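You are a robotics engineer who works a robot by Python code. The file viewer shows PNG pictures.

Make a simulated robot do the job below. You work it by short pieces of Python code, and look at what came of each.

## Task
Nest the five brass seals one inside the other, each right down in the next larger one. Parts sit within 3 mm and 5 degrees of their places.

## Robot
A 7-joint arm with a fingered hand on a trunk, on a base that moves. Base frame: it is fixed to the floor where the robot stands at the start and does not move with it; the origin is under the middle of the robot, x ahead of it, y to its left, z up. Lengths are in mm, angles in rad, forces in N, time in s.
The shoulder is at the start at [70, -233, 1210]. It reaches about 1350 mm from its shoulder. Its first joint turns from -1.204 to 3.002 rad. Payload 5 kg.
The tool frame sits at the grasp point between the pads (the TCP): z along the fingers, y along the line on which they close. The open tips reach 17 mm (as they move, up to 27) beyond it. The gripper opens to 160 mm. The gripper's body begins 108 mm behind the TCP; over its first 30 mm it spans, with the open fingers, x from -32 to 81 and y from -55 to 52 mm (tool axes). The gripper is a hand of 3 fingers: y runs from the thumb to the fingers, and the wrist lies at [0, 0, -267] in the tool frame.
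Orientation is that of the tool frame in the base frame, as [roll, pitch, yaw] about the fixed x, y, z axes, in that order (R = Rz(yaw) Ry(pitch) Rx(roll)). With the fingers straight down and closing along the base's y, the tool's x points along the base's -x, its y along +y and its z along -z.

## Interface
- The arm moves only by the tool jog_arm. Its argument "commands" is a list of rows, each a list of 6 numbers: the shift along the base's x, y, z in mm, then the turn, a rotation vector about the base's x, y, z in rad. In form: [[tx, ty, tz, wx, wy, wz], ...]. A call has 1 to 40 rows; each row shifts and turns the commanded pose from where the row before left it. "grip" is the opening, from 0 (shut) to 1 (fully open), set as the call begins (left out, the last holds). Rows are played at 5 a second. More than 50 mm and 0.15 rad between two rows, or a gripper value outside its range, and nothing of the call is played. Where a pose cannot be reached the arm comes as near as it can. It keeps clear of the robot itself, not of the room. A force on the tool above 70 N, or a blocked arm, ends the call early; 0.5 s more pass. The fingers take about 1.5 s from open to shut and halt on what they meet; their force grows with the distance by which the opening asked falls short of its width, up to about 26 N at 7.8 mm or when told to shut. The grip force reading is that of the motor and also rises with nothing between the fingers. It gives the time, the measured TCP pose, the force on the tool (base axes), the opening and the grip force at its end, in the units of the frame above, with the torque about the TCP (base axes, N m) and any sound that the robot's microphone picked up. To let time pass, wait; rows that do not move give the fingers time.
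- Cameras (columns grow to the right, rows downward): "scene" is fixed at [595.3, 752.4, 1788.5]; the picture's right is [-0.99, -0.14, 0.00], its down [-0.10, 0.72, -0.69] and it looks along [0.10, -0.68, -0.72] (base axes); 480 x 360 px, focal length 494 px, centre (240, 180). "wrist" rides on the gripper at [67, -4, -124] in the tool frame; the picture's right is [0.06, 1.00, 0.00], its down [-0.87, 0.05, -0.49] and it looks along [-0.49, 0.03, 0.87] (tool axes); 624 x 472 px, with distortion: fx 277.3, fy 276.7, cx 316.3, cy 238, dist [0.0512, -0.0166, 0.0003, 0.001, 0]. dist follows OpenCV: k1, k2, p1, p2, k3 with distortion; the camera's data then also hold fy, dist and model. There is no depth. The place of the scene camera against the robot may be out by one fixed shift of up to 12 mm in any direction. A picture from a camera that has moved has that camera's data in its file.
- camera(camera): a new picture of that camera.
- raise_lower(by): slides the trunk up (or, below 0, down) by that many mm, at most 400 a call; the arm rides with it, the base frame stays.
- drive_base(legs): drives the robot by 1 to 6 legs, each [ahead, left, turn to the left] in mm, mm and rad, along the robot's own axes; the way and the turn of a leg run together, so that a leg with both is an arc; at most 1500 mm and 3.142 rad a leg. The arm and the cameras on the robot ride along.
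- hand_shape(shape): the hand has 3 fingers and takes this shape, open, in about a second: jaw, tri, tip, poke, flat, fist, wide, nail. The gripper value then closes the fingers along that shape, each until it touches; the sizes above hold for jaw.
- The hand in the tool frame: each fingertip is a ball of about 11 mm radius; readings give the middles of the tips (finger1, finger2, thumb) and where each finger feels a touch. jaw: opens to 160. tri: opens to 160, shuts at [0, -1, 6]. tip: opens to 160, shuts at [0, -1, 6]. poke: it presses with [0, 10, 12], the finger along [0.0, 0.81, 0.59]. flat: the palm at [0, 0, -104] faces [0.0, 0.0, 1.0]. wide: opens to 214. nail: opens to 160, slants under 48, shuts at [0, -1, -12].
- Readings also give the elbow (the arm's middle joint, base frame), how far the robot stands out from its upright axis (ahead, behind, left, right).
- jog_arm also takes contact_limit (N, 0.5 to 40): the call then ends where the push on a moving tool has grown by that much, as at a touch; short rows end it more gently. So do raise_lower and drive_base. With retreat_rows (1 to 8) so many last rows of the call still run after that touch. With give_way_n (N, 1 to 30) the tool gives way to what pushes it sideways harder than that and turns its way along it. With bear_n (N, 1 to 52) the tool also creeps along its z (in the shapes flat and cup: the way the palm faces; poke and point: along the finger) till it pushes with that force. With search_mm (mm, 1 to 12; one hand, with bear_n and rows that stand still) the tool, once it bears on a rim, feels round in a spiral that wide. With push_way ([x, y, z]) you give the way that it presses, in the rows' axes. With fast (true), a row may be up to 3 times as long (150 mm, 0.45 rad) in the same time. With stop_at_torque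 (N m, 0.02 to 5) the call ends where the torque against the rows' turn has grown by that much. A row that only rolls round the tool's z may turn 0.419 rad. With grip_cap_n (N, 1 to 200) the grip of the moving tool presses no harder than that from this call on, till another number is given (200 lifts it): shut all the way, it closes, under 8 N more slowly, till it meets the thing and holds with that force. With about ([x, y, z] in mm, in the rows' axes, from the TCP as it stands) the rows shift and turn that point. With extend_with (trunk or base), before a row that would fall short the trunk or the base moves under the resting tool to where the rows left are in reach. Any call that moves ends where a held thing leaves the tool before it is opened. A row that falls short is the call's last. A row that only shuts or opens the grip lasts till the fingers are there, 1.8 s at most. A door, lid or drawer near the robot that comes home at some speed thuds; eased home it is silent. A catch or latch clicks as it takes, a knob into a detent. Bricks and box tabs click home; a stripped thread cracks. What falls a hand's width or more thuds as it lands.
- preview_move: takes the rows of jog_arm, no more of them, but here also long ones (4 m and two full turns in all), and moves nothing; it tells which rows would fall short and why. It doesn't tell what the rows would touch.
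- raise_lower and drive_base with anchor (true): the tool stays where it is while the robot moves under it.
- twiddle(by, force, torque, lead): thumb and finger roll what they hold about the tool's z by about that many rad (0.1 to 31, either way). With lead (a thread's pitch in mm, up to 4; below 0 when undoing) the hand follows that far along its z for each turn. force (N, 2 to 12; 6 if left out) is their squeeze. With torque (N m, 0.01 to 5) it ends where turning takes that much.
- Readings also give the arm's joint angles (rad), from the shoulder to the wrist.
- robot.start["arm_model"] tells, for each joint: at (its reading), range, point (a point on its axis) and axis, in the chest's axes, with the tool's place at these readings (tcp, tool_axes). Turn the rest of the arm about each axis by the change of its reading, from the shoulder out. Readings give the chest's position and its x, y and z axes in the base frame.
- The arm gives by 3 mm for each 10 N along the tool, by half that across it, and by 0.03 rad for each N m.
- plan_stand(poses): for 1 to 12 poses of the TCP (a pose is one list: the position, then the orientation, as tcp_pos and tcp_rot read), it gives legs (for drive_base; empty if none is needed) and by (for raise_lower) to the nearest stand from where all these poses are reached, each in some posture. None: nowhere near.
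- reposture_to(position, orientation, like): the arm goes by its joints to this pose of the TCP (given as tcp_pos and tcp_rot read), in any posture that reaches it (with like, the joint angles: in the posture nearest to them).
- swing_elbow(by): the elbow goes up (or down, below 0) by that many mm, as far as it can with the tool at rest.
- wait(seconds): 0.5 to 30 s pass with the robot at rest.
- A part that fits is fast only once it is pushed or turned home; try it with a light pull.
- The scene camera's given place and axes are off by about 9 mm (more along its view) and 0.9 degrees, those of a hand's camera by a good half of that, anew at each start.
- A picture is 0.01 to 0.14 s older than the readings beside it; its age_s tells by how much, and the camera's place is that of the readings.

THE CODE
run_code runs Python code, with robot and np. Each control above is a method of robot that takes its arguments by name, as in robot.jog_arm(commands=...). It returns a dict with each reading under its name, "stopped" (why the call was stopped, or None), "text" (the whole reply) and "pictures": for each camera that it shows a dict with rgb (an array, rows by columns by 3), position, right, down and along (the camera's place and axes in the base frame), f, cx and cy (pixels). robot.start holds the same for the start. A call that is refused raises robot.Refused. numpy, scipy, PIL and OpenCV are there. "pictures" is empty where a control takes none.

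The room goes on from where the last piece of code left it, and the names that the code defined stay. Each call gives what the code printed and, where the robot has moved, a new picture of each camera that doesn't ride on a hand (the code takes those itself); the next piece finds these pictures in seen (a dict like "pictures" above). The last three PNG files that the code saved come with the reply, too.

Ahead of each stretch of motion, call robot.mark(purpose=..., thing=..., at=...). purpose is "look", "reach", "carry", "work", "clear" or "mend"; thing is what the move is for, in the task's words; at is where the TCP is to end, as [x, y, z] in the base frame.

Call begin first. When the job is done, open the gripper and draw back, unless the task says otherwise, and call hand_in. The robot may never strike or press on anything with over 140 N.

Request:
begin()

```text
The code runs in /workdir/runs/start0.
t: 0.0
tcp_pos: [563.3, -376.3, 1099.7]
tcp_rot: [3.139, 0.0, -3.141]
wrist_force: [-0.2, 0.1, 0.1]
ft_torque: [0.07, 0.01, 0.02]
gripper_width: 160.0
grasp_force: 0.1
shape: jaw
fingertips: [[14.5, 89.4, 6.0], [-16.1, 89.9, 7.9], [0.1, -92.4, 4.7]]
joint angles: [-0.271, 2.375, 0.414, 2.234, -1.056, 0.593, 1.108]
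elbow: [212.8, -611.8, 1599.5]
trunk travel left (down, up): [-600.0, 340.0]
robot x, y, heading: [1.7, 1.0, 0.002]
stands out: [626.0, 280.0, 280.0, 718.0]
chest position: [3.9, -5.4, 1209.6]
chest axes: [[1.0, 0.0, -0.0027], [0.0, 1.0, 0.0046], [0.0027, -0.0046, 1.0]]
at 0 s; pictures: scene
```

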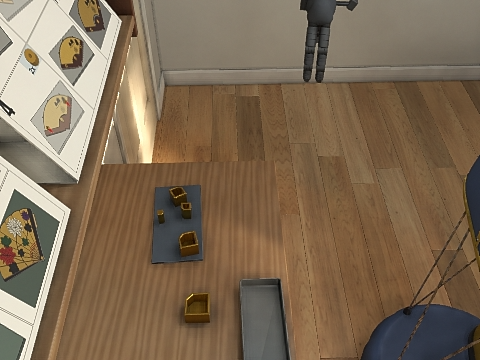

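```python
from PIL import Image
import cv2
print(robot.start.keys())
print({k:v for k,v in robot.start.items() if k not in ('pictures','text')})
sc=robot.start['pictures']['scene']
print({k:v for k,v in sc.items() if k!='rgb'})
im=Image.fromarray(sc['rgb'])
im.crop((120,160,320,340)).resize((1200,1080),Image.BICUBIC).save('s0.png')
w=robot.camera(camera='wrist')
print(w['text'])
wp=w['pictures']['wrist']
print({k:v for k,v in wp.items() if k!='rgb'})
Image.fromarray(wp['rgb']).resize((1248,944),Image.BICUBIC).save('w0.png')
```

```text
dict_keys(['stopped', 'text', 't', 'tcp_pos', 'tcp_rot', 'wrist_force', 'ft_torque', 'gripper_width', 'grasp_force', 'shape', 'fingertips', 'joint angles', 'elbow', 'trunk travel left (down, up)', 'robot x, y, heading', 'stands out', 'chest position', 'chest axes', 'pictures', 'arm_model'])
{'stopped': None, 't': 0.0, 'tcp_pos': [563.3, -376.3, 1099.7], 'tcp_rot': [3.139, 0.0, -3.141], 'wrist_force': [-0.2, 0.1, 0.1], 'ft_torque': [0.07, 0.01, 0.02], 'gripper_width': 160.0, 'grasp_force': 0.1, 'shape': 'jaw', 'fingertips': [[14.5, 89.4, 6.0], [-16.1, 89.9, 7.9], [0.1, -92.4, 4.7]], 'joint angles': [-0.271, 2.375, 0.414, 2.234, -1.056, 0.593, 1.108], 'elbow': [212.8, -611.8, 1599.5], 'trunk travel left (down, up)': [-600.0, 340.0], 'robot x, y, heading': [1.7, 1.0, 0.002], 'stands out': [626.0, 280.0, 280.0, 718.0], 'chest position': [3.9, -5.4, 1209.6], 'chest axes': [[1.0, 0.0, -0.0027], [0.0, 1.0, 0.0046], [0.0027, -0.0046, 1.0]], 'arm_model': {'at': [-0.26983, 2.37627, 0.41347, 2.23402, -1.05645, 0.59411, 1.10863], 'range': [[-1.15192, 2.96706], [-0.40143, 2.56563], [-2.56563, 2.56563], [0.03491, 2.51327], [-1.46608, 1.46608], [-2.00713, 2.00713], [-3.00197, 3.00197]], 'point': [[66.7, -139.7, 1.4], [66.7, -227.6, 1.8], [98.8, -343.8,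 119.5], [209.6, -604.0, 395.2], [507.6, -340.8, 242.5], [555.1, -364.9, 164.8], [555.4, -365.4, 109.8]], 'axis': [[0.0, -1.0, 0.0046], [-0.9645, 0.0012, 0.2639], [0.1903, -0.6896, 0.6988], [-0.22, 0.6637, 0.7149], [0.7391, -0.3649, 0.5662], [0.446, 0.895, -0.0054], [0.0046, -0.0083, -1.0]], 'slides': [False, False, False, False, False, False, False], 'tcp': [556.4, -367.1, -101.9], 'tool_axes': [[-1.0, 0.0002, -0.0046], [0.0002, 1.0, -0.0083], [0.0046, -0.0083, -1.0]]}}
{'position': array([ 595.3,  752.4, 1788.5]), 'right': array([-0.9897, -0.1432,  0.    ]), 'down': array([-0.1036,  0.7159, -0.6905]), 'along': array([ 0.0989, -0.6834, -0.7233]), 'f': 494.5, 'cx': 240.0, 'cy': 180.0, 'age_s': 0.11}
taken
{'position': array([ 495.1, -380.8, 1224.2]), 'right': array([-6.30e-02,  9.98e-01,  7.00e-04]), 'down': array([0.8695, 0.0545, 0.491 ]), 'along': array([ 0.49  ,  0.0315, -0.8711]), 'f': 277.3, 'cx': 316.3, 'cy': 238.0, 'fy': 276.7, 'dist': array([ 0.0512, -0.0166,  0.0003,  0.001 ,  0.    ]), 'model': 'radial', 'age_s': 0.105}
at 0 s; pictures: s0.png, w0.png
```

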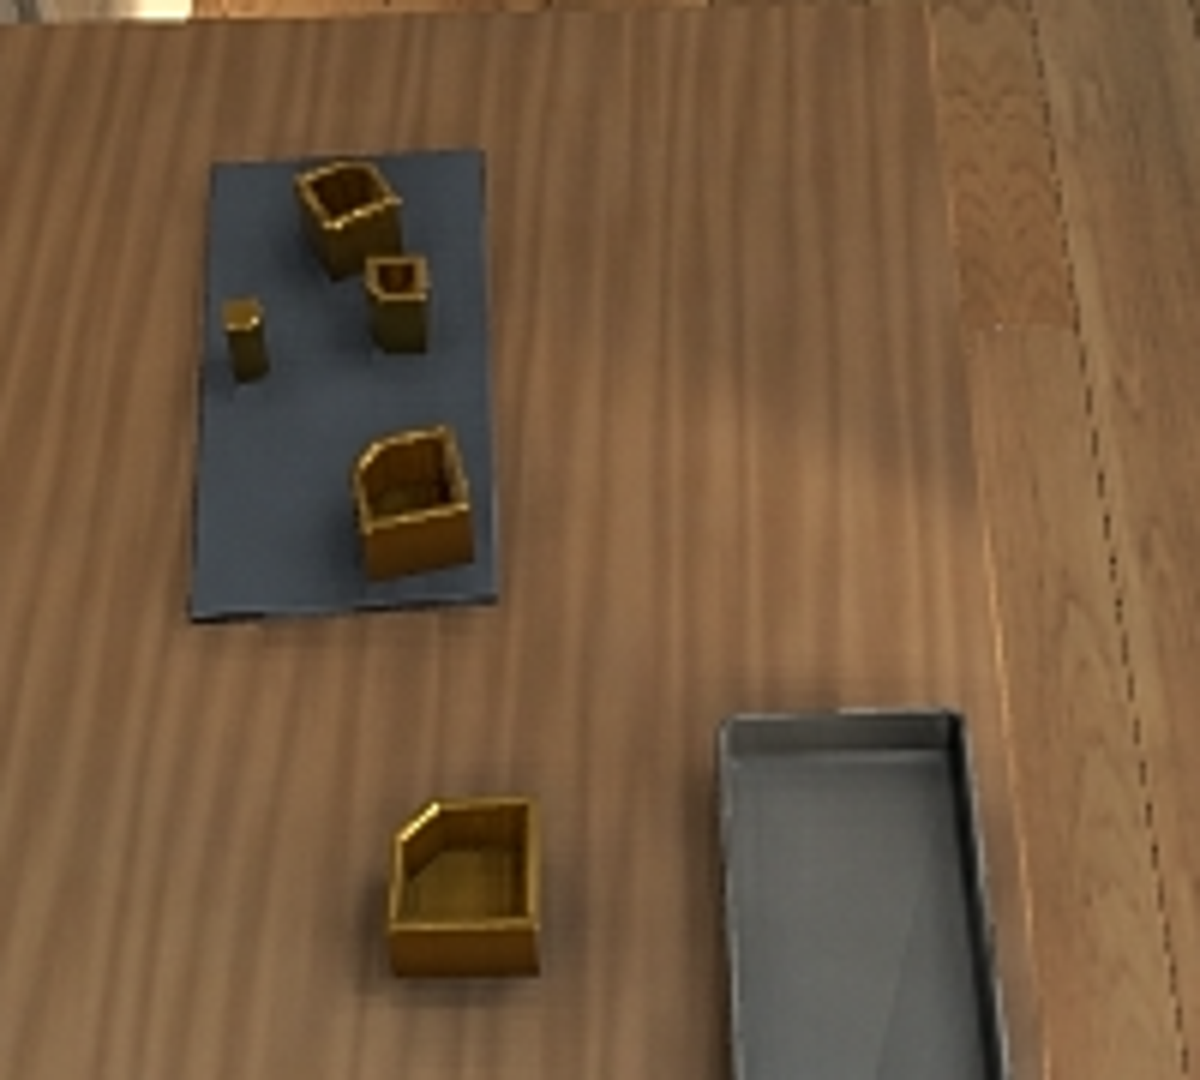

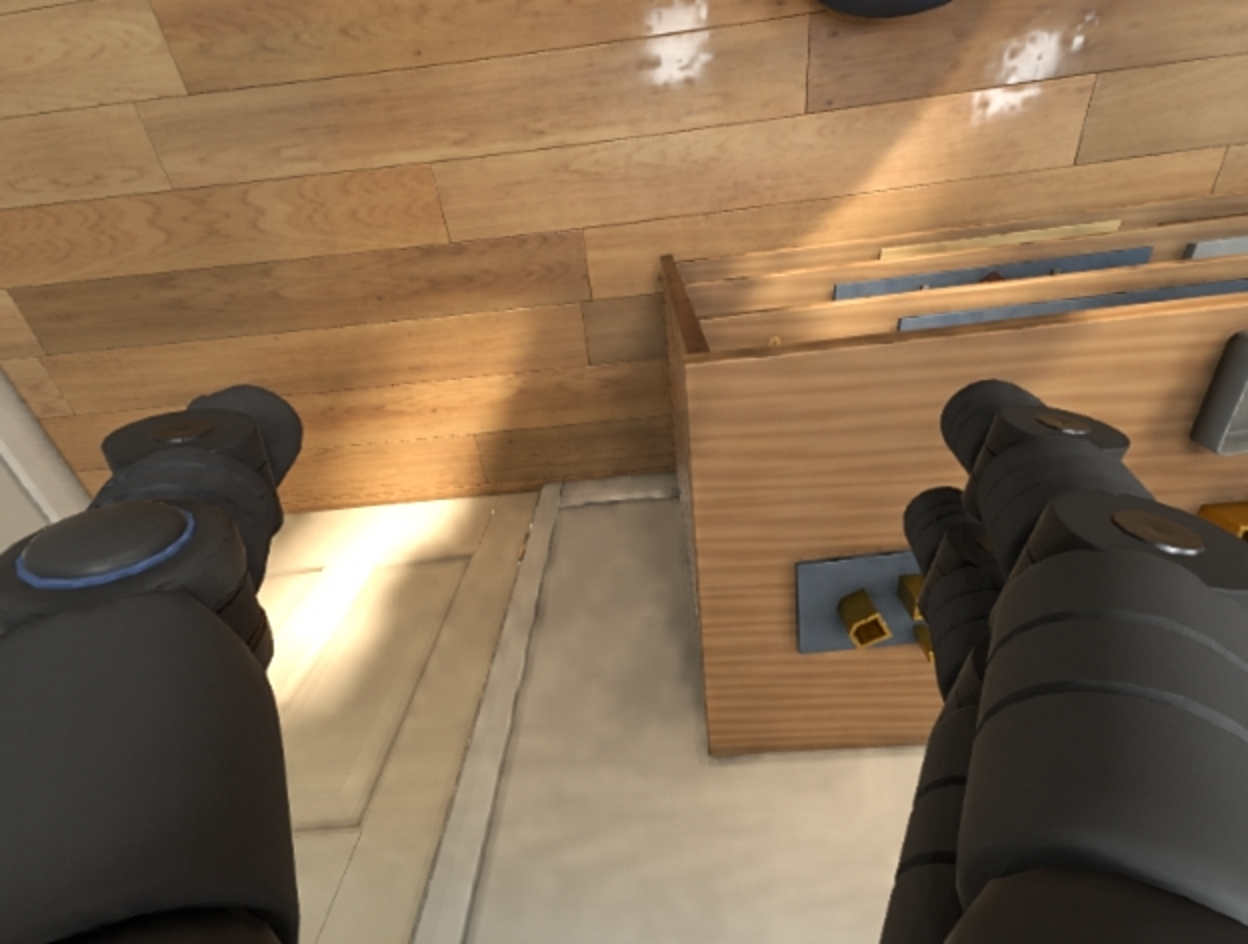

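```python
from scipy.spatial.transform import Rotation as Rot
def camR(c): return np.array([c['right'],c['down'],c['along']],float)
def ray(c,u,v):
    if 'dist' in c:
        K=np.array([[c['f'],0,c['cx']],[0,c['fy'],c['cy']],[0,0,1.]])
        p=cv2.undistortPointsIter(np.array([[[u,v]]],float),K,np.array(c['dist'],float),None,None,(3,50,1e-9))[0,0]
    else: p=[(u-c['cx'])/c['f'],(v-c['cy'])/c['f']]
    d=camR(c).T@np.array([p[0],p[1],1.]); return d/np.linalg.norm(d)
def proj(c,P):
    P=np.atleast_2d(P); q=(P-np.array(c['position']))@camR(c).T
    x=q[:,0]/q[:,2]; y=q[:,1]/q[:,2]
    if 'dist' in c:
        k1,k2,p1,p2,k3=c['dist']; r2=x*x+y*y; s=1+k1*r2+k2*r2**2+k3*r2**3
        x,y=x*s+2*p1*x*y+p2*(r2+2*x*x), y*s+p1*(r2+2*y*y)+2*p2*x*y
    return np.stack([c['f']*x+c['cx'],c.get('fy',c['f'])*y+c['cy']],1)
def onz(c,u,v,z):
    d=ray(c,u,v); o=np.array(c['position']); return o+d*(z-o[2])/d[2]
def tri(obs):
    A=np.zeros((3,3));b=np.zeros(3)
    for c,u,v in obs:
        d=ray(c,u,v);M=np.eye(3)-np.outer(d,d);A+=M;b+=M@np.array(c['position'])
    P=np.linalg.solve(A,b)
    return P,[np.round(proj(c,P)[0]-[u,v],1) for c,u,v in obs]
S=lambda x,y:(120+x/6-.5,160+y/6-.5)
W=lambda x,y:(x/2-.5,y/2-.5)
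print(tri([(sc,*S(484,150)),(wp,*W(797,563))]))
print(tri([(sc,*S(212,163)),(wp,*W(799,653))]))
print(tri([(sc,*S(928,3)),(wp,*W(687,365))]))
print(tri([(sc,*S(347,192)),(wp,*W(870,630))]))
Image.fromarray(wp['rgb']).crop((380,230,624,350)).resize((1464,720),Image.BICUBIC).save('w0c.png')
```

```text
(array([ 847.15117879, -186.72663375,  759.92337249]), [array([-0.4, -0.4]), array([ 0.2, -0.6])])
(array([ 972.9281157 , -159.11481411,  761.974233  ]), [array([-0.6, -0.6]), array([ 0.3, -0.9])])
(array([ 646.25459162, -324.28968464,  751.46732652]), [array([0.2, 0.1]), array([-0.2,  0.5])])
(array([ 893.21586238, -114.13466999,  802.69415673]), [array([-0.6, -0.6]), array([ 0.4, -1. ])])
at 0 s; pictures: w0c.png
```

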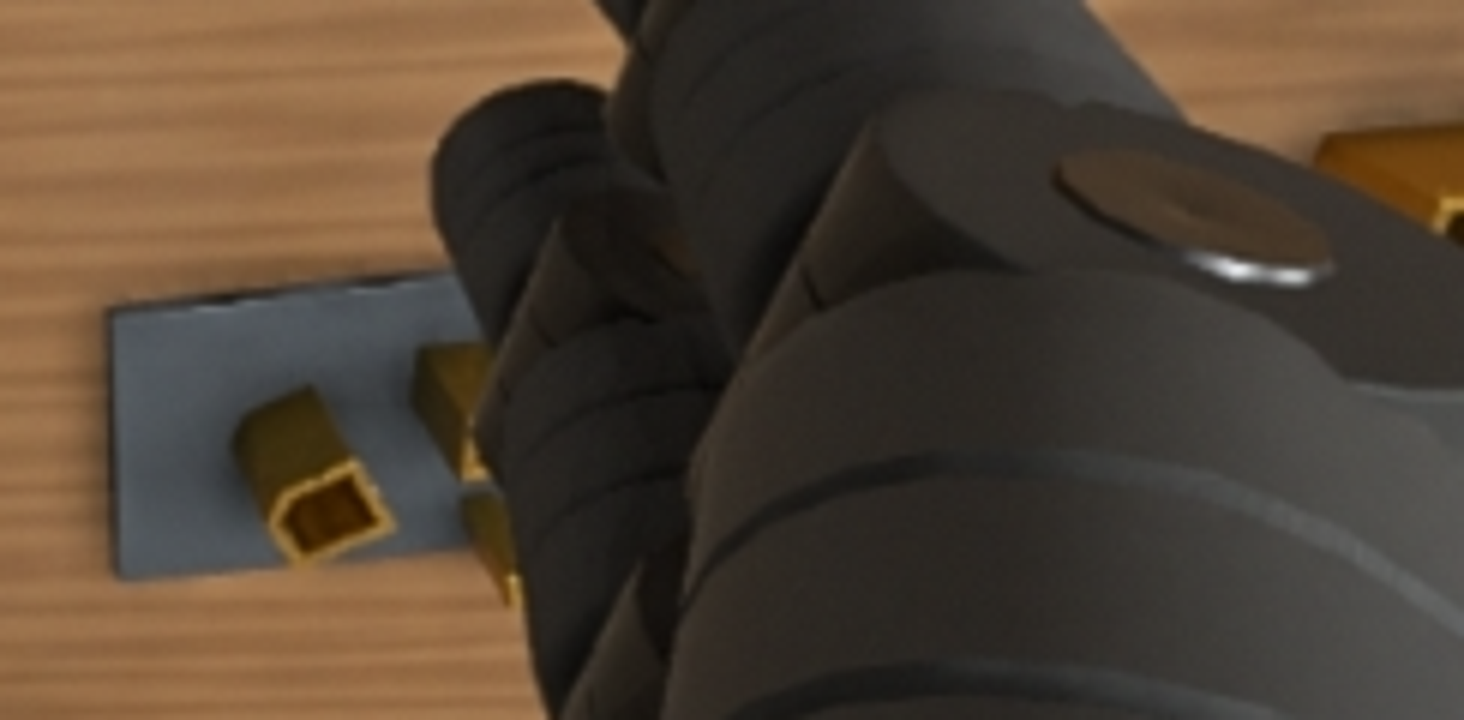

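```python
np.set_printoptions(precision=1,suppress=True)
zt=757
for n,pts in dict(Abot=[(392,976),(540,974)],Bbot=[(369,579),(474,562)],Cbot=[(333,281),(402,253)],Dbot=[(383,352),(427,351)],Ebot=[(238,382),(268,378)],tray=[(724,750),(960,750)],mat=[(212,163),(484,150),(496,600),(191,620)]).items():
    print(n,[onz(sc,*S(*p),zt if n[0] in 'At' else 760) for p in pts])
for z in (795,800,805):
  print(z)
  for n,pts in dict(A=[(390,926),(538,924),(535,801),(437,802),(395,843)],B=[(364,527),(470,504),(447,427),(380,440),(355,475)],C=[(330,226),(400,202),(370,165),(338,162),(296,176)],D=[(380,298),(428,296),(425,258),(367,259),(367,283)],E=[(225,300),(260,298),(262,320),(250,330),(226,330)]).items():
    print(n,[onz(sc,*S(*p),z)[:2] for p in pts])
ims=[robot.camera(camera='scene')['pictures']['scene']['rgb'].astype(float) for i in range(8)]
avg=np.mean(ims,0).astype(np.uint8)
Image.fromarray(avg).crop((145,180,215,265)).resize((980,1190),Image.LANCZOS).save('s1.png')
```

```text
Abot [array([796.2, 235.9, 757. ]), array([741.1, 227.1, 757. ])]
Bbot [array([844.6,  62.6, 760. ]), array([802.9,  47.9, 760. ])]
Cbot [array([897.7, -95.3, 760. ]), array([ 870.2, -116.4,  760. ])]
Dbot [array([865.9, -57.8, 760. ]), array([846.6, -61.1, 760. ])]
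Ebot [array([925.6, -31.9, 760. ]), array([913., -36., 760.])]
tray [array([686.3, 120.9, 757. ]), array([592.9, 107.4, 757. ])]
mat [array([ 971.5, -158.8,  760. ]), array([ 845.8, -185.5,  760. ]), array([790. ,  65.3, 760. ]), array([912.8,  93.1, 760. ])]
795
A [array([793.9, 235.5]), array([740.2, 226.9]), array([750.8, 176.5]), array([787.6, 182.3]), array([799.6, 201.7])]
B [array([843.9,  61.2]), array([803.3,  43.6]), array([821. ,   5.8]), array([847.4,  16.6]), array([853.6,  35.9])]
C [array([896.3, -97.9]), array([ 868.4, -116.6]), array([ 886.9, -137. ]), array([ 901.8, -136.7]), array([ 918.7, -125.5])]
D [array([864.7, -59.8]), array([844.2, -64. ]), array([850.1, -85.4]), array([875.5, -81.1]), array([872.3, -67.5])]
E [array([931.7, -49. ]), array([916.8, -52.3]), array([912.8, -40.2]), array([916.5, -34. ]), array([926.9, -32.5])]
800
A [array([792.9, 238.1]), array([739.4, 229.5]), array([750.1, 179.4]), array([786.6, 185.1]), array([798.5, 204.4])]
B [array([842.7,  64.7]), array([802.2,  47.2]), array([819.8,   9.5]), array([846.1,  20.3]), array([852.3,  39.5])]
C [array([894.8, -93.6]), array([ 867. , -112.2]), array([ 885.5, -132.5]), array([ 900.3, -132.2]), array([ 917.1, -121. ])]
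D [array([863.4, -55.7]), array([842.9, -59.9]), array([848.9, -81.2]), array([874.1, -77. ]), array([870.9, -63.3])]
E [array([930. , -44.9]), array([915.2, -48.2]), array([911.2, -36.2]), array([914.9, -30. ]), array([925.2, -28.5])]
805
A [array([791.9, 240.7]), array([738.7, 232.2]), array([749.3, 182.3]), array([785.7, 188. ]), array([797.5, 207.2])]
B [array([841.4,  68.2]), array([801.2,  50.8]), array([818.7,  13.3]), array([844.8,  24. ]), array([851. ,  43.1])]
C [array([893.3, -89.4]), array([ 865.7, -107.9]), array([ 884., -128.]), array([ 898.7, -127.7]), array([ 915.5, -116.6])]
D [array([862. , -51.6]), array([841.7, -55.7]), array([847.6, -77. ]), array([872.7, -72.8]), array([869.5, -59.2])]
E [array([928.3, -40.9]), array([913.6, -44.2]), array([909.6, -32.2]), array([913.3, -26. ]), array([923.5, -24.6])]
at 0 s; pictures: s1.png
```

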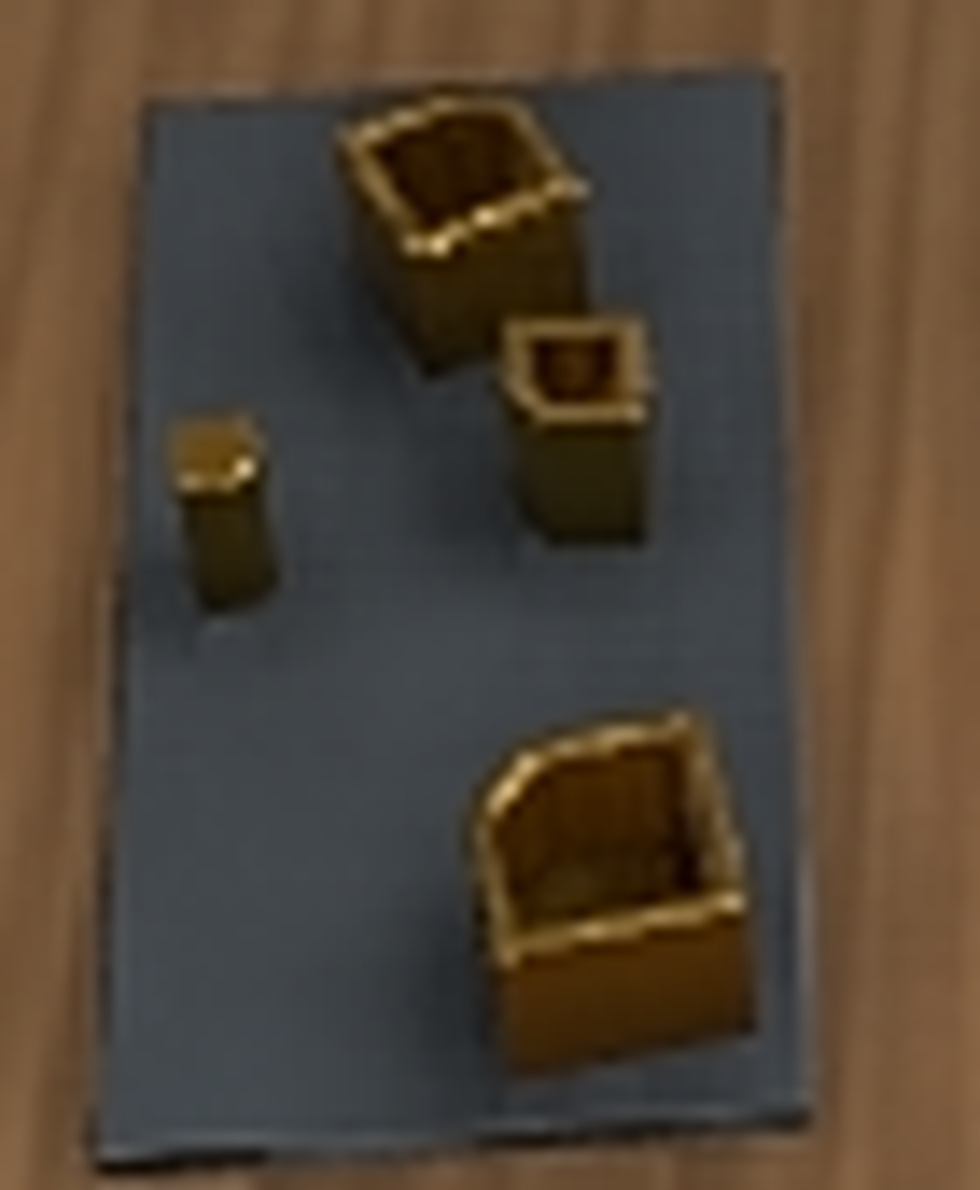

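```python
np.set_printoptions(precision=2,suppress=True)
R0=np.diag([-1.,1,-1])
def Rpsi(psi): return Rot.from_euler('z',psi,degrees=True).as_matrix()@R0
def Rof(r): return Rot.from_euler('xyz',r['tcp_rot']).as_matrix()
def psiof(R): 
    M=R@R0.T; return np.degrees(np.arctan2(M[1,0],M[0,0]))
last=robot.start
def prev(seq):
    p=np.array(last['tcp_pos']);ps=psiof(Rof(last));rows=[]
    for q,s in seq:
        rows.append(list(np.array(q)-p)+[0,0,np.radians(s-ps)]);p=np.array(q,float);ps=s
    r=robot.preview_move(commands=[[float(x) for x in r] for r in rows]);print(r['text']);return r
A_=[770,205]
r=prev([([830,32,860],23),([830,32,790],23),([830,32,860],23),(A_+[860],9),(A_+[800],9),(A_+[870],9),([893,-117,870],-56),([893,-117,790],-56),([893,-117,870],-56),(A_+[860],9),(A_+[800],9)])
print(r.keys())
r=prev([(A_+[870],9),([860,-72,870],100),([860,-72,790],100),(A_+[870],9),([921,-41,870],195),([921,-41,790],195),(A_+[870],9)])
r=prev([(A_+[870],9),([921,-41,870],-75),([921,-41,790],-75),(A_+[870],99)])
r=prev([(A_+[870],9),([921,-41,870],15),([921,-41,790],15),(A_+[870],189)])
```

```text
would fall short: row 1, 2, 3, 4, 5, 6, 7, 8, 9, 10, 11 (row 1: joint 1, 2 at its end (1 is at the shoulder); short by 220.0 mm and 0.157 rad; another posture of the arm reaches the last pose; with extend_with the robot looks for a place from which the rows are in reach)
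fingertips at the last pose, as now bent (base frame): [[739.0, 292.0, 795.0], [769.0, 296.0, 795.0], [782.0, 114.0, 797.0]]
dict_keys(['stopped', 'text', 'would fall short', 'fingertips at the last pose, as now bent (base frame)', 'pictures'])
would fall short: row 1, 2, 3, 4, 5, 6, 7 (row 1: joint 1, 2 at its end (1 is at the shoulder); short by 349.0 mm and 0.07 rad; another posture of the arm reaches the last pose; with extend_with the robot looks for a place from which the rows are in reach)
fingertips at the last pose, as now bent (base frame): [[739.0, 292.0, 865.0], [769.0, 296.0, 865.0], [782.0, 114.0, 867.0]]
would fall short: row 1, 2, 3, 4 (row 1: joint 1, 2 at its end (1 is at the shoulder); short by 349.0 mm and 0.07 rad; another posture of the arm reaches the last pose; with extend_with the robot looks for a place from which the rows are in reach)
fingertips at the last pose, as now bent (base frame): [[681.0, 176.0, 865.0], [677.0, 206.0, 865.0], [859.0, 219.0, 867.0]]
would fall short: row 1, 2, 3, 4 (row 1: joint 1, 2 at its end (1 is at the shoulder); short by 349.0 mm and 0.07 rad; another posture of the arm reaches the last pose; with extend_with the robot looks for a place from which the rows are in reach)
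fingertips at the last pose, as now bent (base frame): [[797.0, 119.0, 865.0], [767.0, 114.0, 865.0], [754.0, 296.0, 867.0]]
at 0 s; pictures: scene
```

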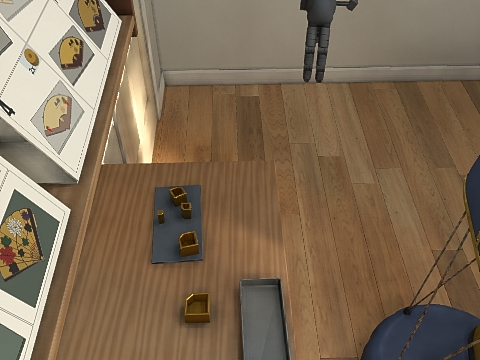

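```python
from scipy.optimize import least_squares
am=robot.start['arm_model']
q0=np.array(am['at']);rng_=np.array(am['range']);PT=np.array(am['point']);AX=np.array(am['axis']);AX/=np.linalg.norm(AX,axis=1)[:,None]
TA=np.array(am['tool_axes']).T
chest0=np.array(robot.start['chest position']);CA=np.array(robot.start['chest axes']).T
def fk(q,chest=chest0,CA=CA):
    R=np.eye(3);t=np.zeros(3);pts=[]
    for i in range(7):
        pts.append(R@PT[i]+t)
        Ri=Rot.from_rotvec(AX[i]*(q[i]-q0[i])).as_matrix()
        t=t+R@(PT[i]-Ri@PT[i]);R=R@Ri
    return chest+CA@(R@np.array(am['tcp'])+t),CA@R@TA,chest+np.array(pts)@CA.T
print(fk(q0)[0],fk(q0)[2])
def ik(p,R,qi,chest=chest0,CA=CA,w=0.5):
    def f(q):
        a,b,_=fk(q,chest,CA);return np.r_[a-p,300*Rot.from_matrix(b@R.T).as_rotvec(),w*(q-qi)]
    s=least_squares(f,np.clip(qi,rng_[:,0]+.02,rng_[:,1]-.02),bounds=(rng_[:,0]+.01,rng_[:,1]-.01))
    return s.x,np.linalg.norm(s.fun[:6])
rs=np.random.RandomState(0)
for p,ps in (([830,32,860],23),([770,205,800],9)):
    print(p)
    sols=[]
    for i in range(40):
        q,e=ik(np.array(p),Rpsi(ps),rs.uniform(rng_[:,0],rng_[:,1]))
        if e<1: sols.append((min(np.min(q-rng_[:,0]),np.min(rng_[:,1]-q)),q,fk(q)[2][3]))
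    for s in sorted(sols,key=lambda s:-s[0])[:14]: print(round(s[0],2),s[1],s[2])
poses=[list(p)+list(Rot.from_matrix(Rpsi(s)).as_euler('xyz')) for p,s in [([830,32,790],23),([770,205,800],9),([893,-117,790],-56),([860,-72,790],100),([921,-41,790],195)]]
print(robot.plan_stand(poses=[[float(x) for x in p] for p in poses])['text'])
```

```text
[ 560.02 -372.03 1104.51] [[  70.6  -145.11 1210.18]
 [  70.6  -233.01 1210.17]
 [ 103.02 -349.75 1327.25]
 [ 214.57 -611.22 1601.46]
 [ 512.15 -347.32 1449.16]
 [ 559.44 -371.06 1371.22]
 [ 559.6  -371.31 1316.22]]
[830, 32, 860]
0.29 [ 2.    0.12 -2.28  1.53 -0.93  0.45  1.  ] [ 590.52 -273.31 1422.14]
0.16 [ 2.07  0.07 -2.4   1.55 -0.78  0.51  1.08] [ 578.31 -245.7  1452.95]
0.05 [ 1.71  0.25 -1.77  1.45 -1.42  0.15  0.8 ] [ 619.86 -336.08 1277.71]
0.01 [ 2.14 -0.01 -2.56  1.57 -0.58  0.57  1.19] [ 560.5  -204.03 1485.91]
0.01 [ 1.68  0.25 -1.73  1.44 -1.46  0.12  0.78] [ 620.99 -338.09 1264.01]
0.01 [ 1.68  0.25 -1.73  1.44 -1.46  0.12  0.78] [ 620.99 -338.09 1264.01]
0.01 [ 1.68  0.25 -1.73  1.44 -1.46  0.12  0.78] [ 620.99 -338.09 1264.01]
[770, 205, 800]
0.29 [ 1.89 -0.11 -2.19  1.44 -0.95  0.4   1.42] [ 603.78 -141.09 1365.54]
0.29 [ 1.9  -0.11 -2.2   1.44 -0.94  0.4   1.42] [ 603.   -139.82 1367.47]
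0.01 [ 1.58 -0.   -1.69  1.34 -1.46  0.03  1.18] [ 632.27 -195.61 1208.29]
0.01 [ 1.58 -0.   -1.69  1.34 -1.46  0.03  1.18] [ 632.27 -195.61 1208.29]
0.01 [ 1.58 -0.   -1.69  1.34 -1.46  0.03  1.18] [ 632.27 -195.61 1208.3 ]
0.01 [ 1.58 -0.   -1.69  1.34 -1.46  0.03  1.18] [ 632.27 -195.61 1208.3 ]
legs: []
by: 0.0
at 0 s; pictures: scene
```

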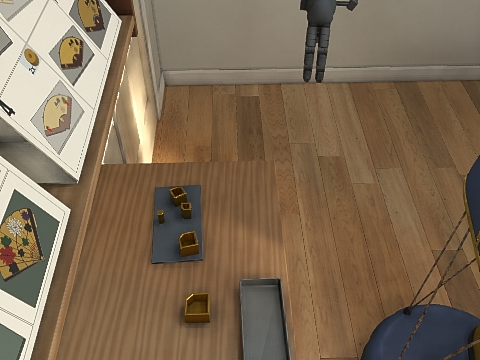

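```python
def best(p,ps,qi,chest=chest0):
    q=qi.copy();mid=rng_.mean(1);half=(rng_[:,1]-rng_[:,0])/2
    def f(q):
        a,b,_=fk(q,chest);return np.r_[a-p,300*Rot.from_matrix(b@Rpsi(ps).T).as_rotvec(),0.3/(np.minimum(q-rng_[:,0],rng_[:,1]-q)+0.2)]
    s=least_squares(f,q,bounds=(rng_[:,0]+.01,rng_[:,1]-.01))
    q=s.x;return q,np.linalg.norm(s.fun[:6]),min(np.min(q-rng_[:,0]),np.min(rng_[:,1]-q))
qi=np.array([2.,.12,-2.28,1.53,-.93,.45,1.])
for dz in (0,-150,100):
    print(dz)
    for p,s in [([740,-60,960],15),([830,32,790],23),([770,205,800],9),([770,205,880],9),([893,-117,790],-56),([860,-72,790],100),([921,-41,790],195),([921,-41,790],-75),([770,205,800],189)]:
        qq=qi.copy();qq[6]=np.clip(1.4-np.radians(s),-2.9,2.9)
        q,e,m=best(np.array(p),s,qq,chest0+[0,0,dz]);print(p,s,q,round(e,1),round(m,2))
qa,_,_=best(np.array([740,-60,960]),15,qi)
for t in np.linspace(0,1,11):
    a,b,pts=fk(q0+(qa-q0)*t);print(a,b[:,2],pts[3])
```

```text
0
[740, -60, 960] 15 [ 2.13  0.37 -2.15  1.84 -1.09  0.41  1.15] 0.0 0.37
[830, 32, 790] 23 [ 1.82  0.17 -2.12  1.48 -1.08  0.29  0.91] 0.0 0.38
[770, 205, 800] 9 [ 1.82 -0.07 -2.08  1.42 -1.09  0.33  1.35] 0.0 0.33
[770, 205, 880] 9 [ 1.95 -0.07 -2.08  1.45 -1.08  0.44  1.37] 0.0 0.33
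[893, -117, 790] -56 [ 1.8   0.34 -2.15  1.39 -1.12  0.3   2.03] 0.0 0.35
[860, -72, 790] 100 [ 1.82  0.31 -2.14  1.47 -1.1   0.28 -0.58] 0.0 0.37
[921, -41, 790] 195 [ 1.79  0.19 -2.18  1.25 -1.09  0.38 -2.32] 0.0 0.37
[921, -41, 790] -75 [ 1.77  0.2  -2.14  1.24 -1.13  0.35  2.37] 0.0 0.34
[770, 205, 800] 189 [ 1.83 -0.07 -2.08  1.42 -1.08  0.33 -1.79] 0.0 0.33
-150
[740, -60, 960] 15 [ 2.36  0.34 -2.18  1.79 -1.12  0.65  1.1 ] 0.0 0.35
[830, 32, 790] 23 [ 2.04  0.17 -2.16  1.52 -1.09  0.49  0.94] 0.0 0.37
[770, 205, 800] 9 [ 2.05 -0.07 -2.09  1.46 -1.07  0.54  1.38] 0.0 0.33
[770, 205, 880] 9 [ 2.17 -0.08 -2.1   1.45 -1.07  0.66  1.37] 0.0 0.33
[893, -117, 790] -56 [ 2.02  0.32 -2.21  1.43 -1.15  0.49  2.05] 0.0 0.32
[860, -72, 790] 100 [ 2.04  0.29 -2.19  1.51 -1.12  0.47 -0.56] 0.0 0.34
[921, -41, 790] 195 [ 2.    0.18 -2.22  1.29 -1.13  0.56 -2.3 ] 0.0 0.34
[921, -41, 790] -75 [ 1.99  0.18 -2.2   1.28 -1.16  0.54  2.39] 0.0 0.31
[770, 205, 800] 189 [ 2.06 -0.07 -2.09  1.46 -1.06  0.54 -1.76] 0.0 0.33
100
[740, -60, 960] 15 [ 1.97  0.38 -2.14  1.83 -1.08  0.26  1.15] 0.0 0.38
[830, 32, 790] 23 [ 1.66  0.17 -2.1   1.4  -1.08  0.17  0.85] 0.0 0.39
[770, 205, 800] 9 [ 1.66 -0.08 -2.07  1.34 -1.1   0.2   1.28] 0.0 0.33
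[770, 205, 880] 9 [ 1.79 -0.07 -2.08  1.4  -1.09  0.3   1.34] 0.0 0.33
[893, -117, 790] -56 [ 1.65  0.33 -2.1   1.31 -1.1   0.19  1.98] 0.0 0.37
[860, -72, 790] 100 [ 1.66  0.3  -2.11  1.39 -1.08  0.17 -0.64] 0.0 0.38
[921, -41, 790] 195 [ 1.65  0.18 -2.15  1.16 -1.07  0.28 -2.37] 0.0 0.39
[921, -41, 790] -75 [ 1.62  0.19 -2.09  1.15 -1.11  0.25  2.32] 0.0 0.35
[770, 205, 800] 189 [ 1.66 -0.08 -2.07  1.34 -1.09  0.2  -1.86] 0.0 0.32
[ 560.02 -372.03 1104.51] [ 0. -0. -1.] [ 214.57 -611.22 1601.46]
[ 550.88 -460.78 1105.03] [ 0.1   0.15 -0.98] [ 117.34 -691.56 1533.31]
[ 544.79 -503.64 1068.73] [ 0.18  0.32 -0.93] [  61.66 -750.71 1431.03]
[ 558.03 -493.06 1014.55] [ 0.21  0.49 -0.85] [  58.2  -785.6  1316.75]
[ 590.28 -432.28  965.45] [ 0.18  0.63 -0.75] [ 106.56 -794.75 1215.09]
[ 628.26 -335.13  935.95] [ 0.1   0.73 -0.68] [ 195.46 -778.34 1147.72]
[ 656.73 -223.29  926.23] [-0.02  0.75 -0.67] [ 305.48 -738.08 1128.86]
[ 670.11 -121.66  926.03] [-0.14  0.68 -0.72] [ 413.41 -676.96 1162.61]
[677.4  -52.69 926.12] [-0.19  0.52 -0.83] [ 497.2  -598.84 1242.67]
[696.47 -31.1  930.35] [-0.15  0.29 -0.95] [ 540.15 -507.99 1354.32]
[740. -60. 960.] [ 0.  0. -1.] [ 533.65 -408.73 1477.73]
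at 0 s; pictures: none, as the robot has not moved
```

```python
def eul(ps): return [float(x) for x in Rot.from_matrix(Rpsi(ps)).as_euler('xyz')]
qa,_,_=best(np.array([765,-35,935]),18,qi)
robot.mark(purpose='reach',thing='second largest brass seal',at=[830,32,790])
last=robot.reposture_to(position=[765,-35,935],orientation=eul(18),like=[float(x) for x in qa])
print(last['text'])
views={}
def shot(name,n=6,save=True):
    rs_=[robot.camera(camera='wrist') for i in range(n)]
    c=dict(rs_[-1]['pictures']['wrist']);c['img']=np.mean([r['pictures']['wrist']['rgb'].astype(np.float32) for r in rs_],0)
    c['tcp']=np.array(last['tcp_pos']);c['R']=Rof(last);c['tips']=np.array(last['fingertips']);views[name]=c
    if save: Image.fromarray(c['img'].astype(np.uint8)).resize((1248,944),Image.BICUBIC).save(name+'.png')
    print([ (r['pictures']['wrist']['position']) for r in rs_[::max(1,n-1)]], list(rs_[-1].keys()))
    return c
c=shot('v1')
```

```text
t: 11.5
tcp_pos: [765.3, -34.6, 934.8]
tcp_rot: [3.139, -0.004, -2.83]
wrist_force: [0.2, 0.5, -0.7]
ft_torque: [0.01, 0.03, -0.04]
gripper_width: 160.1
grasp_force: 0.1
shape: jaw
fingertips: [[15.3, 88.6, 6.0], [-15.1, 89.5, 6.6], [0.1, -92.4, 4.7]]
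joint angles: [2.051, 0.335, -2.091, 1.763, -1.143, 0.375, 1.077]
elbow: [558.7, -389.8, 1444.3]
trunk travel left (down, up): [-600.0, 340.0]
robot x, y, heading: [1.7, 1.0, 0.002]
stands out: [821.0, 280.0, 280.0, 480.0]
chest position: [6.3, -3.3, 1209.9]
chest axes: [[1.0, 0.0, -0.0049], [0.0, 1.0, 0.0026], [0.0049, -0.0026, 1.0]]
[array([ 703.3,  -58.5, 1058.5]), array([ 703.3,  -58.5, 1058.5])] ['stopped', 'text', 'taken', 'pictures']
at 12 s; pictures: scene, v1.png
```

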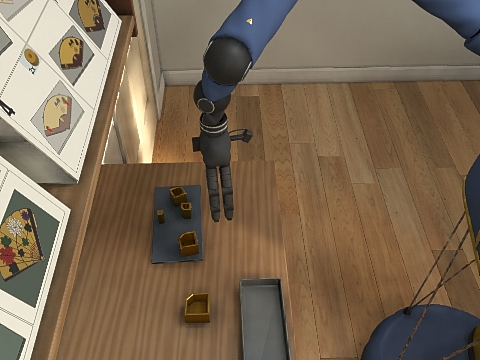

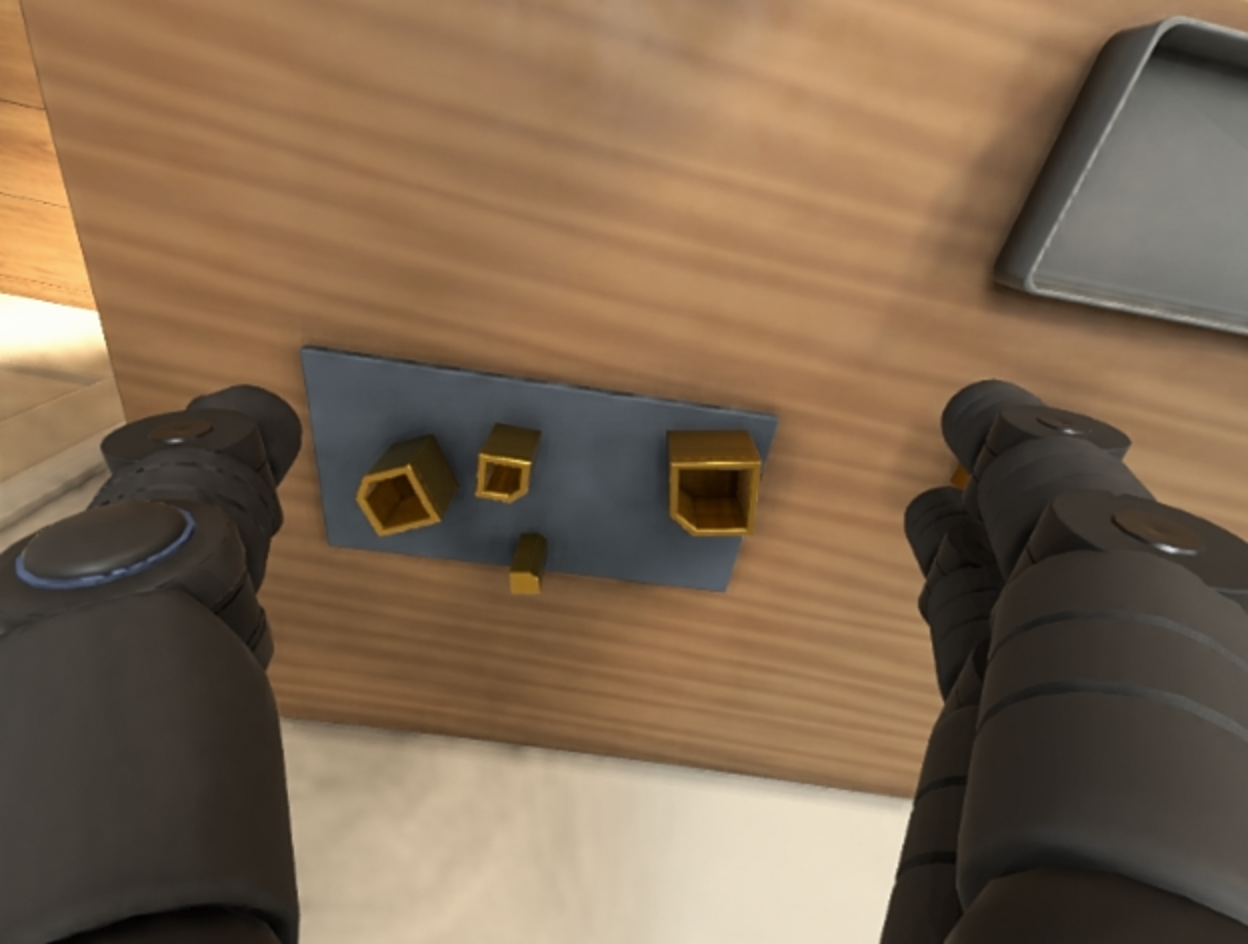

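```python
def crop(c,box,s,name,over=None,gam=1.0):
    x0,y0,x1,y1=box
    im=c['img'] if 'img' in c else c['rgb'].astype(np.float32)
    a=cv2.resize(im[y0:y1,x0:x1],None,fx=s,fy=s,interpolation=cv2.INTER_CUBIC)
    a=(255*(np.clip(a,0,255)/255)**gam).astype(np.uint8).copy()
    if over is not None:
        for poly,col,closed in over:
            pp=((np.array(poly)+.5-[x0,y0])*s-.5)
            cv2.polylines(a,[np.round(pp*16).astype(np.int32)],closed,col,1,cv2.LINE_AA,4)
    Image.fromarray(a).save(name)
v1=views['v1']
crop(v1,(170,205,290,305),11,'c1.png',gam=.7)
crop(v1,(320,195,400,280),12,'c2.png',gam=.7)
```

```text
at 12 s; pictures: c1.png, c2.png
```

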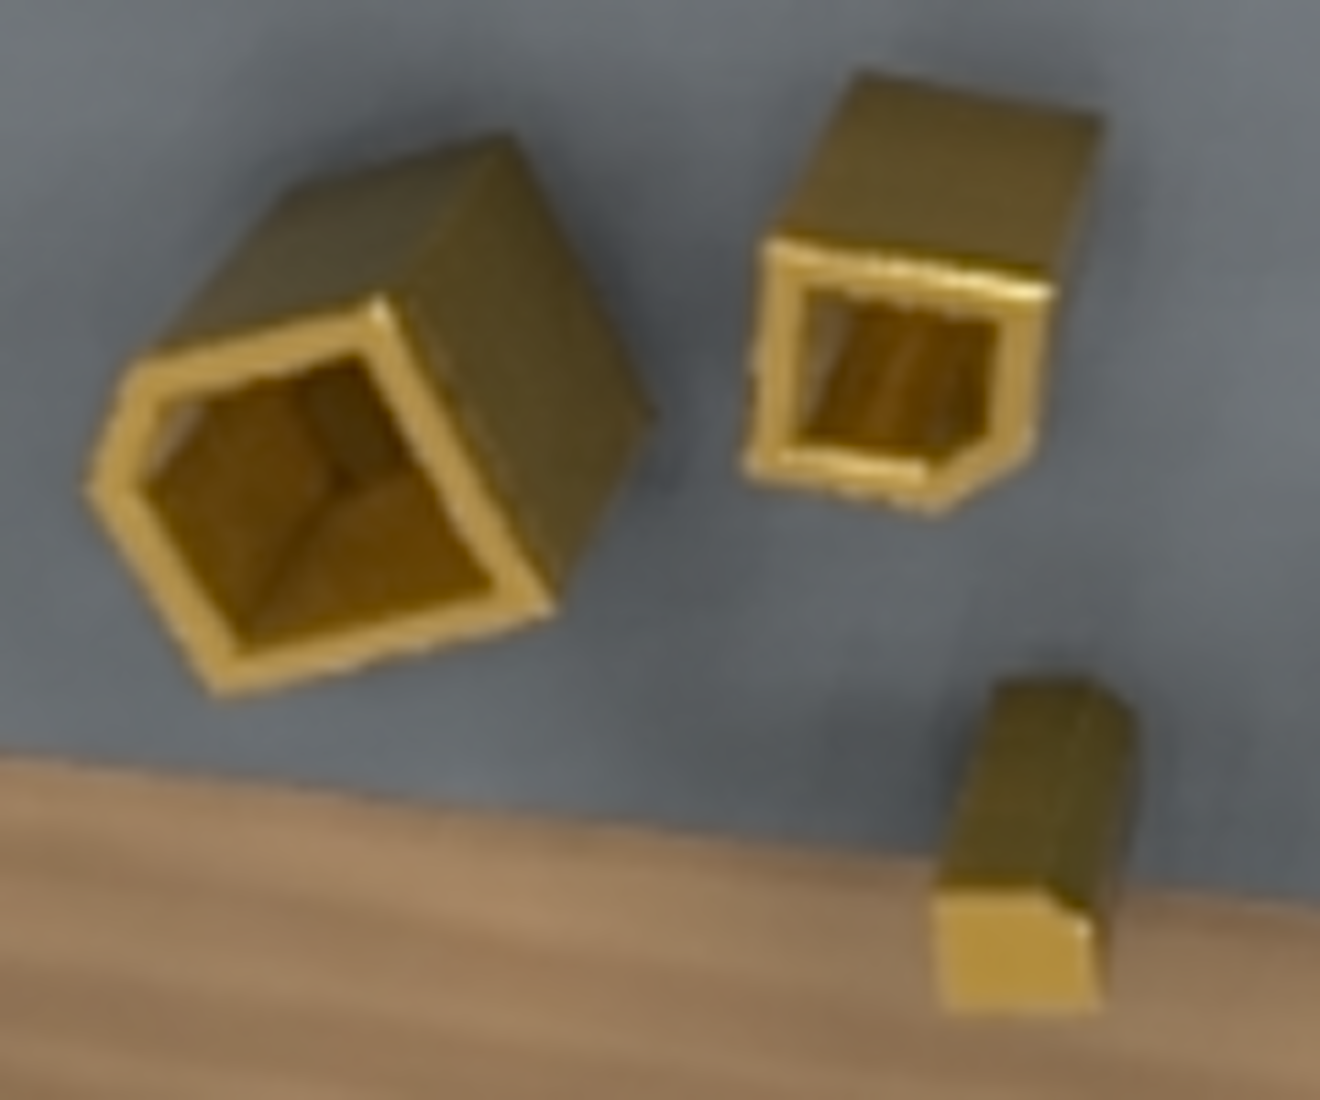

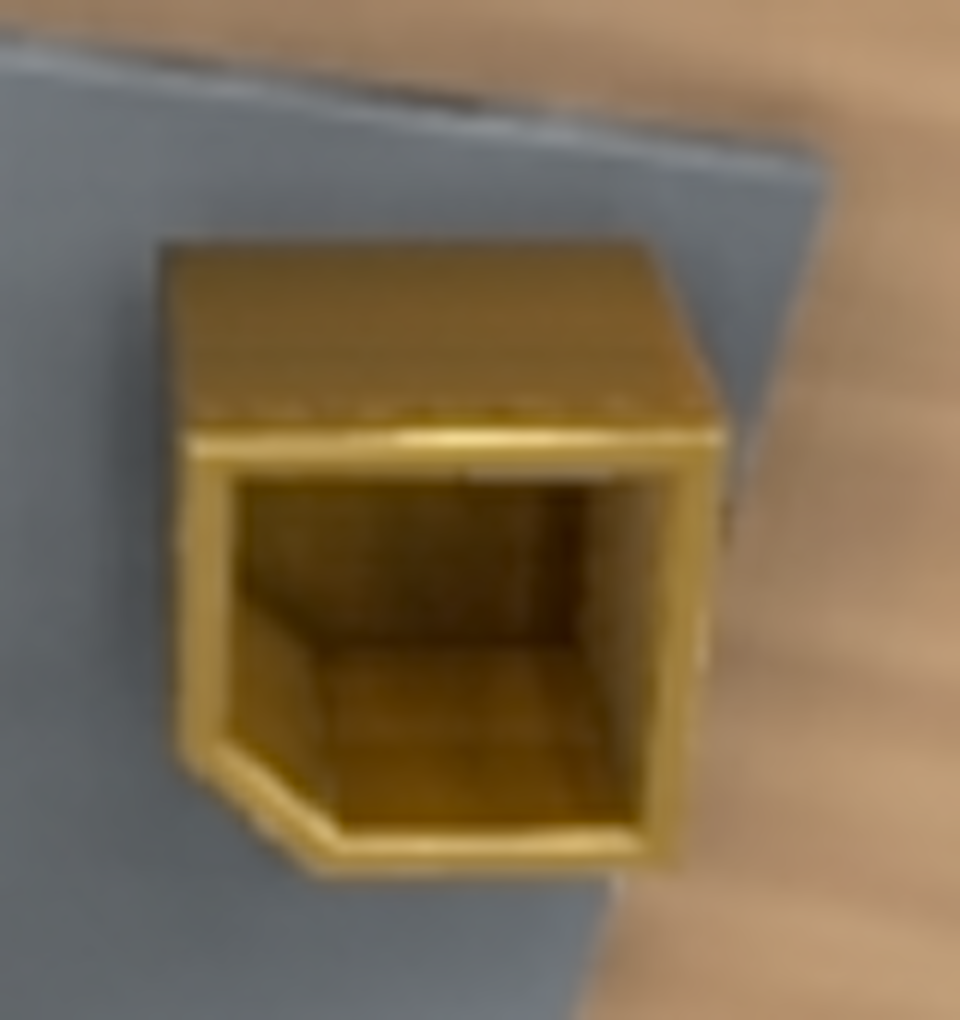

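```python
C1=lambda x,y:(170+x/11-.5,205+y/11-.5)
C2=lambda x,y:(320+x/12-.5,195+y/12-.5)
# corner order: (+,+),(-,+),(-,-),chamfer1 (on -y face),chamfer2 (on +x face)
man={'B':[C2(683,868),C2(727,424),C2(182,430),C2(175,757),C2(315,879)],
 'C':[C1(213,700),C1(560,612),C1(385,292),C1(130,368),C1(85,487)][::1],
 'D':[C1(1056,284),C1(765,232),C1(745,473),C1(940,516),C1(1034,458)],
 'E':[C1(1105,1011),C1(942,1011),C1(932,890),C1(1045,891),C1(1092,922)]}
print(tri([(wp,*W(797,563)),(v1,*W(303,347))]),tri([(wp,*W(799,653)),(v1,*W(328,545))]))
print(tri([(sc,*S(496,598)),(v1,*W(777,417))]),tri([(sc,*S(191,617)),(v1,*W(726,591))]),tri([(sc,*S(484,150)),(v1,*W(303,347))]))
for k,p in man.items():
    P=np.array([onz(v1,*q,797) for q in p]);d=np.roll(P,-1,0)-P
    print(k,P[:,:2].tolist() and P[:,:2].round(1).tolist(),np.linalg.norm(d,axis=1),np.degrees(np.arctan2(d[:,1],d[:,0])))
for k,p in dict(B=[C2(643,240),C2(162,243)],C=[C1(655,415),C1(508,130),C1(292,188)],D=[C1(1108,118),C1(858,68)],E=[C1(995,680),C1(1092,675),C1(1138,712)]).items():
    print(k,[onz(v1,*q,759)[:2] for q in p])
```

```text
(array([ 846.34, -188.9 ,  764.65]), [array([-0.1,  0.4]), array([ 0.5, -0.7])]) (array([ 972.55, -161.29,  766.6 ]), [array([-0. ,  0.5]), array([ 0.4, -0.7])])
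(array([790.62,  65.42, 761.9 ]), [array([-0.3, -0.1]), array([ 0.3, -0.6])]) (array([913.9 ,  93.83, 765.71]), [array([-0.8, -0.6]), array([ 1.1, -1.5])]) (array([ 849.05, -191.66,  755.79]), [array([-0.6, -0.7]), array([ 1.8, -1.6])])
B [[850.4, 73.8], [806.2, 55.2], [824.3, 10.5], [856.5, 23.7], [864.5, 41.7]] [47.99 48.14 34.77 19.69 35.03] [-157.15  -67.92   22.21   66.12  113.62]
C [[929.9, -125.2], [906.2, -94.3], [875.5, -117.6], [892.8, -138.9], [908.2, -141.0]] [38.89 38.58 27.41 15.57 26.84] [ 127.57 -142.87  -50.76   -7.74   36.05]
D [[851.1, -58.0], [855.8, -85.4], [883.0, -80.8], [880.9, -61.4], [870.9, -54.5]] [27.79 27.59 19.52 12.17 20.06] [ -80.26    9.61   96.22  145.53 -169.92]
E [[937.3, -27.0], [943.8, -43.8], [927.7, -49.4], [923.4, -38.0], [925.7, -32.0]] [18.05 17.06 12.19  6.41 12.64] [ -68.91 -160.93  110.49   69.07   23.32]
B [array([805.94,  54.36]), array([823.42,  10.47])]
C [array([905.28, -95.26]), array([ 875.97, -117.68]), array([ 891.33, -137.77])]
D [array([851.11, -58.43]), array([855.21, -84.8 ])]
E [array([926.77, -49.57]), array([921.89, -39.04]), array([925.09, -32.34])]
at 12 s; pictures: none, as the robot has not moved
```

```python
def rows_to(way,p0=None,R0_=None,vmax=40,wmax=0.14,nmin=2):
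    """way: list of (pos, psi or matrix); smooth eased rows through the waypoints"""
    p0=np.array(last['tcp_pos']) if p0 is None else np.array(p0,float)
    Rs=Rof(last) if R0_ is None else R0_
    ps0=psiof(Rs)
    if psi_now[0] is not None: ps0+=360*round((psi_now[0]-ps0)/360)
    P=[np.r_[p0,ps0]]+[np.r_[np.array(p,float),s] for p,s in way]
    P=np.array(P)
    # round the corners
    if len(P)>2:
        for _ in range(3):
            Q=[P[0]]
            for i in range(len(P)-1):
                a,b=P[i],P[i+1]
                if i>0: Q.append(.75*a+.25*b)
                if i<len(P)-2: Q.append(.25*a+.75*b)
            Q.append(P[-1]);P=np.array(Q)
    d=np.diff(P,axis=0);cost=np.maximum(np.linalg.norm(d[:,:3],axis=1)/vmax,np.abs(np.radians(d[:,3]))/wmax)+1e-9
    cum=np.r_[0,np.cumsum(cost)];T=cum[-1]
    n=max(nmin,int(np.ceil(T))+2) if T>1.5 else max(nmin,int(np.ceil(T)))
    w=np.ones(n)
    if n>=5: w[0]=w[-1]=.35;w[1]=w[-2]=.75
    elif n>=3: w[0]=w[-1]=.55
    s=np.r_[0,np.cumsum(w)]/w.sum()*T
    X=np.stack([np.interp(s,cum,P[:,k]) for k in range(4)],1)
    tilt=Rot.from_matrix(Rs@Rpsi(ps0).T).as_rotvec()
    Rl=[Rot.from_rotvec(tilt*(1-i/n)).as_matrix()@Rpsi(X[i,3]) for i in range(n+1)]
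    return [[float(v) for v in np.r_[X[i+1,:3]-X[i,:3],Rot.from_matrix(Rl[i+1]@Rl[i].T).as_rotvec()]] for i in range(n)]
psi_now=[18]
def show(r,keys=('t','tcp_pos','wrist_force','ft_torque','gripper_width','grasp_force','fingertips','joint angles')):
    base={'t','tcp_pos','tcp_rot','wrist_force','ft_torque','gripper_width','grasp_force','shape','fingertips','joint angles','elbow','trunk travel left (down, up)','robot x, y, heading','stands out','chest position','chest axes','pictures','text','stopped'}
    R=Rof(r)
    print('stopped:',r['stopped'],'| psi %.2f'%psiof(R),'zaxis',R[:,2].round(4).tolist(),{k:r[k] for k in keys},{k:r[k] for k in r if k not in base})
def go(way,grip=None,vmax=40,wmax=0.14,nmin=2,extra=0,check=True,**kw):
    global last
    rows=rows_to(way,vmax=vmax,wmax=wmax,nmin=nmin)+[[0.]*6]*extra
    if check:
        pv=robot.preview_move(commands=rows)
        if pv.get('would fall short') not in (None,'none','no row',[]) and 'row ' in str(pv.get('would fall short')):
            print('PREVIEW',pv['text']);return None
    if grip is not None: kw['grip']=grip
    last=robot.jog_arm(commands=rows,**kw);psi_now[0]=way[-1][1];show(last);return last
print(robot.preview_move(commands=rows_to([([835,41,856],22.3)]))['text'])
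go([([835,41,856],22.3)],grip=80/160,vmax=30)
c=shot('v2')
```

```text
every row is in reach
fingertips at the last pose, as now bent (base frame): [[786.0, 118.0, 850.0], [814.0, 130.0, 850.0], [870.0, -44.0, 851.0]]
stopped: None | psi 22.26 zaxis [0.0044, 0.0024, -1.0] {'t': 13.4, 'tcp_pos': [833.8, 41.6, 856.4], 'wrist_force': [-0.4, 0.2, -0.2], 'ft_torque': [0.0, -0.02, 0.01], 'gripper_width': 78.8, 'grasp_force': 0.0, 'fingertips': [[14.7, 48.1, 5.4], [-15.3, 47.7, 6.3], [-0.1, -53.0, 5.2]], 'joint angles': [1.923, 0.161, -2.133, 1.506, -1.086, 0.368, 0.951]} {"joints allow a turn about the tool's z of": [2.094, -4.189]}
[array([773.3,  12.2, 981.3]), array([773.3,  12.2, 981.3])] ['stopped', 'text', 'taken', 'pictures']
at 13 s; pictures: scene, v2.png
```

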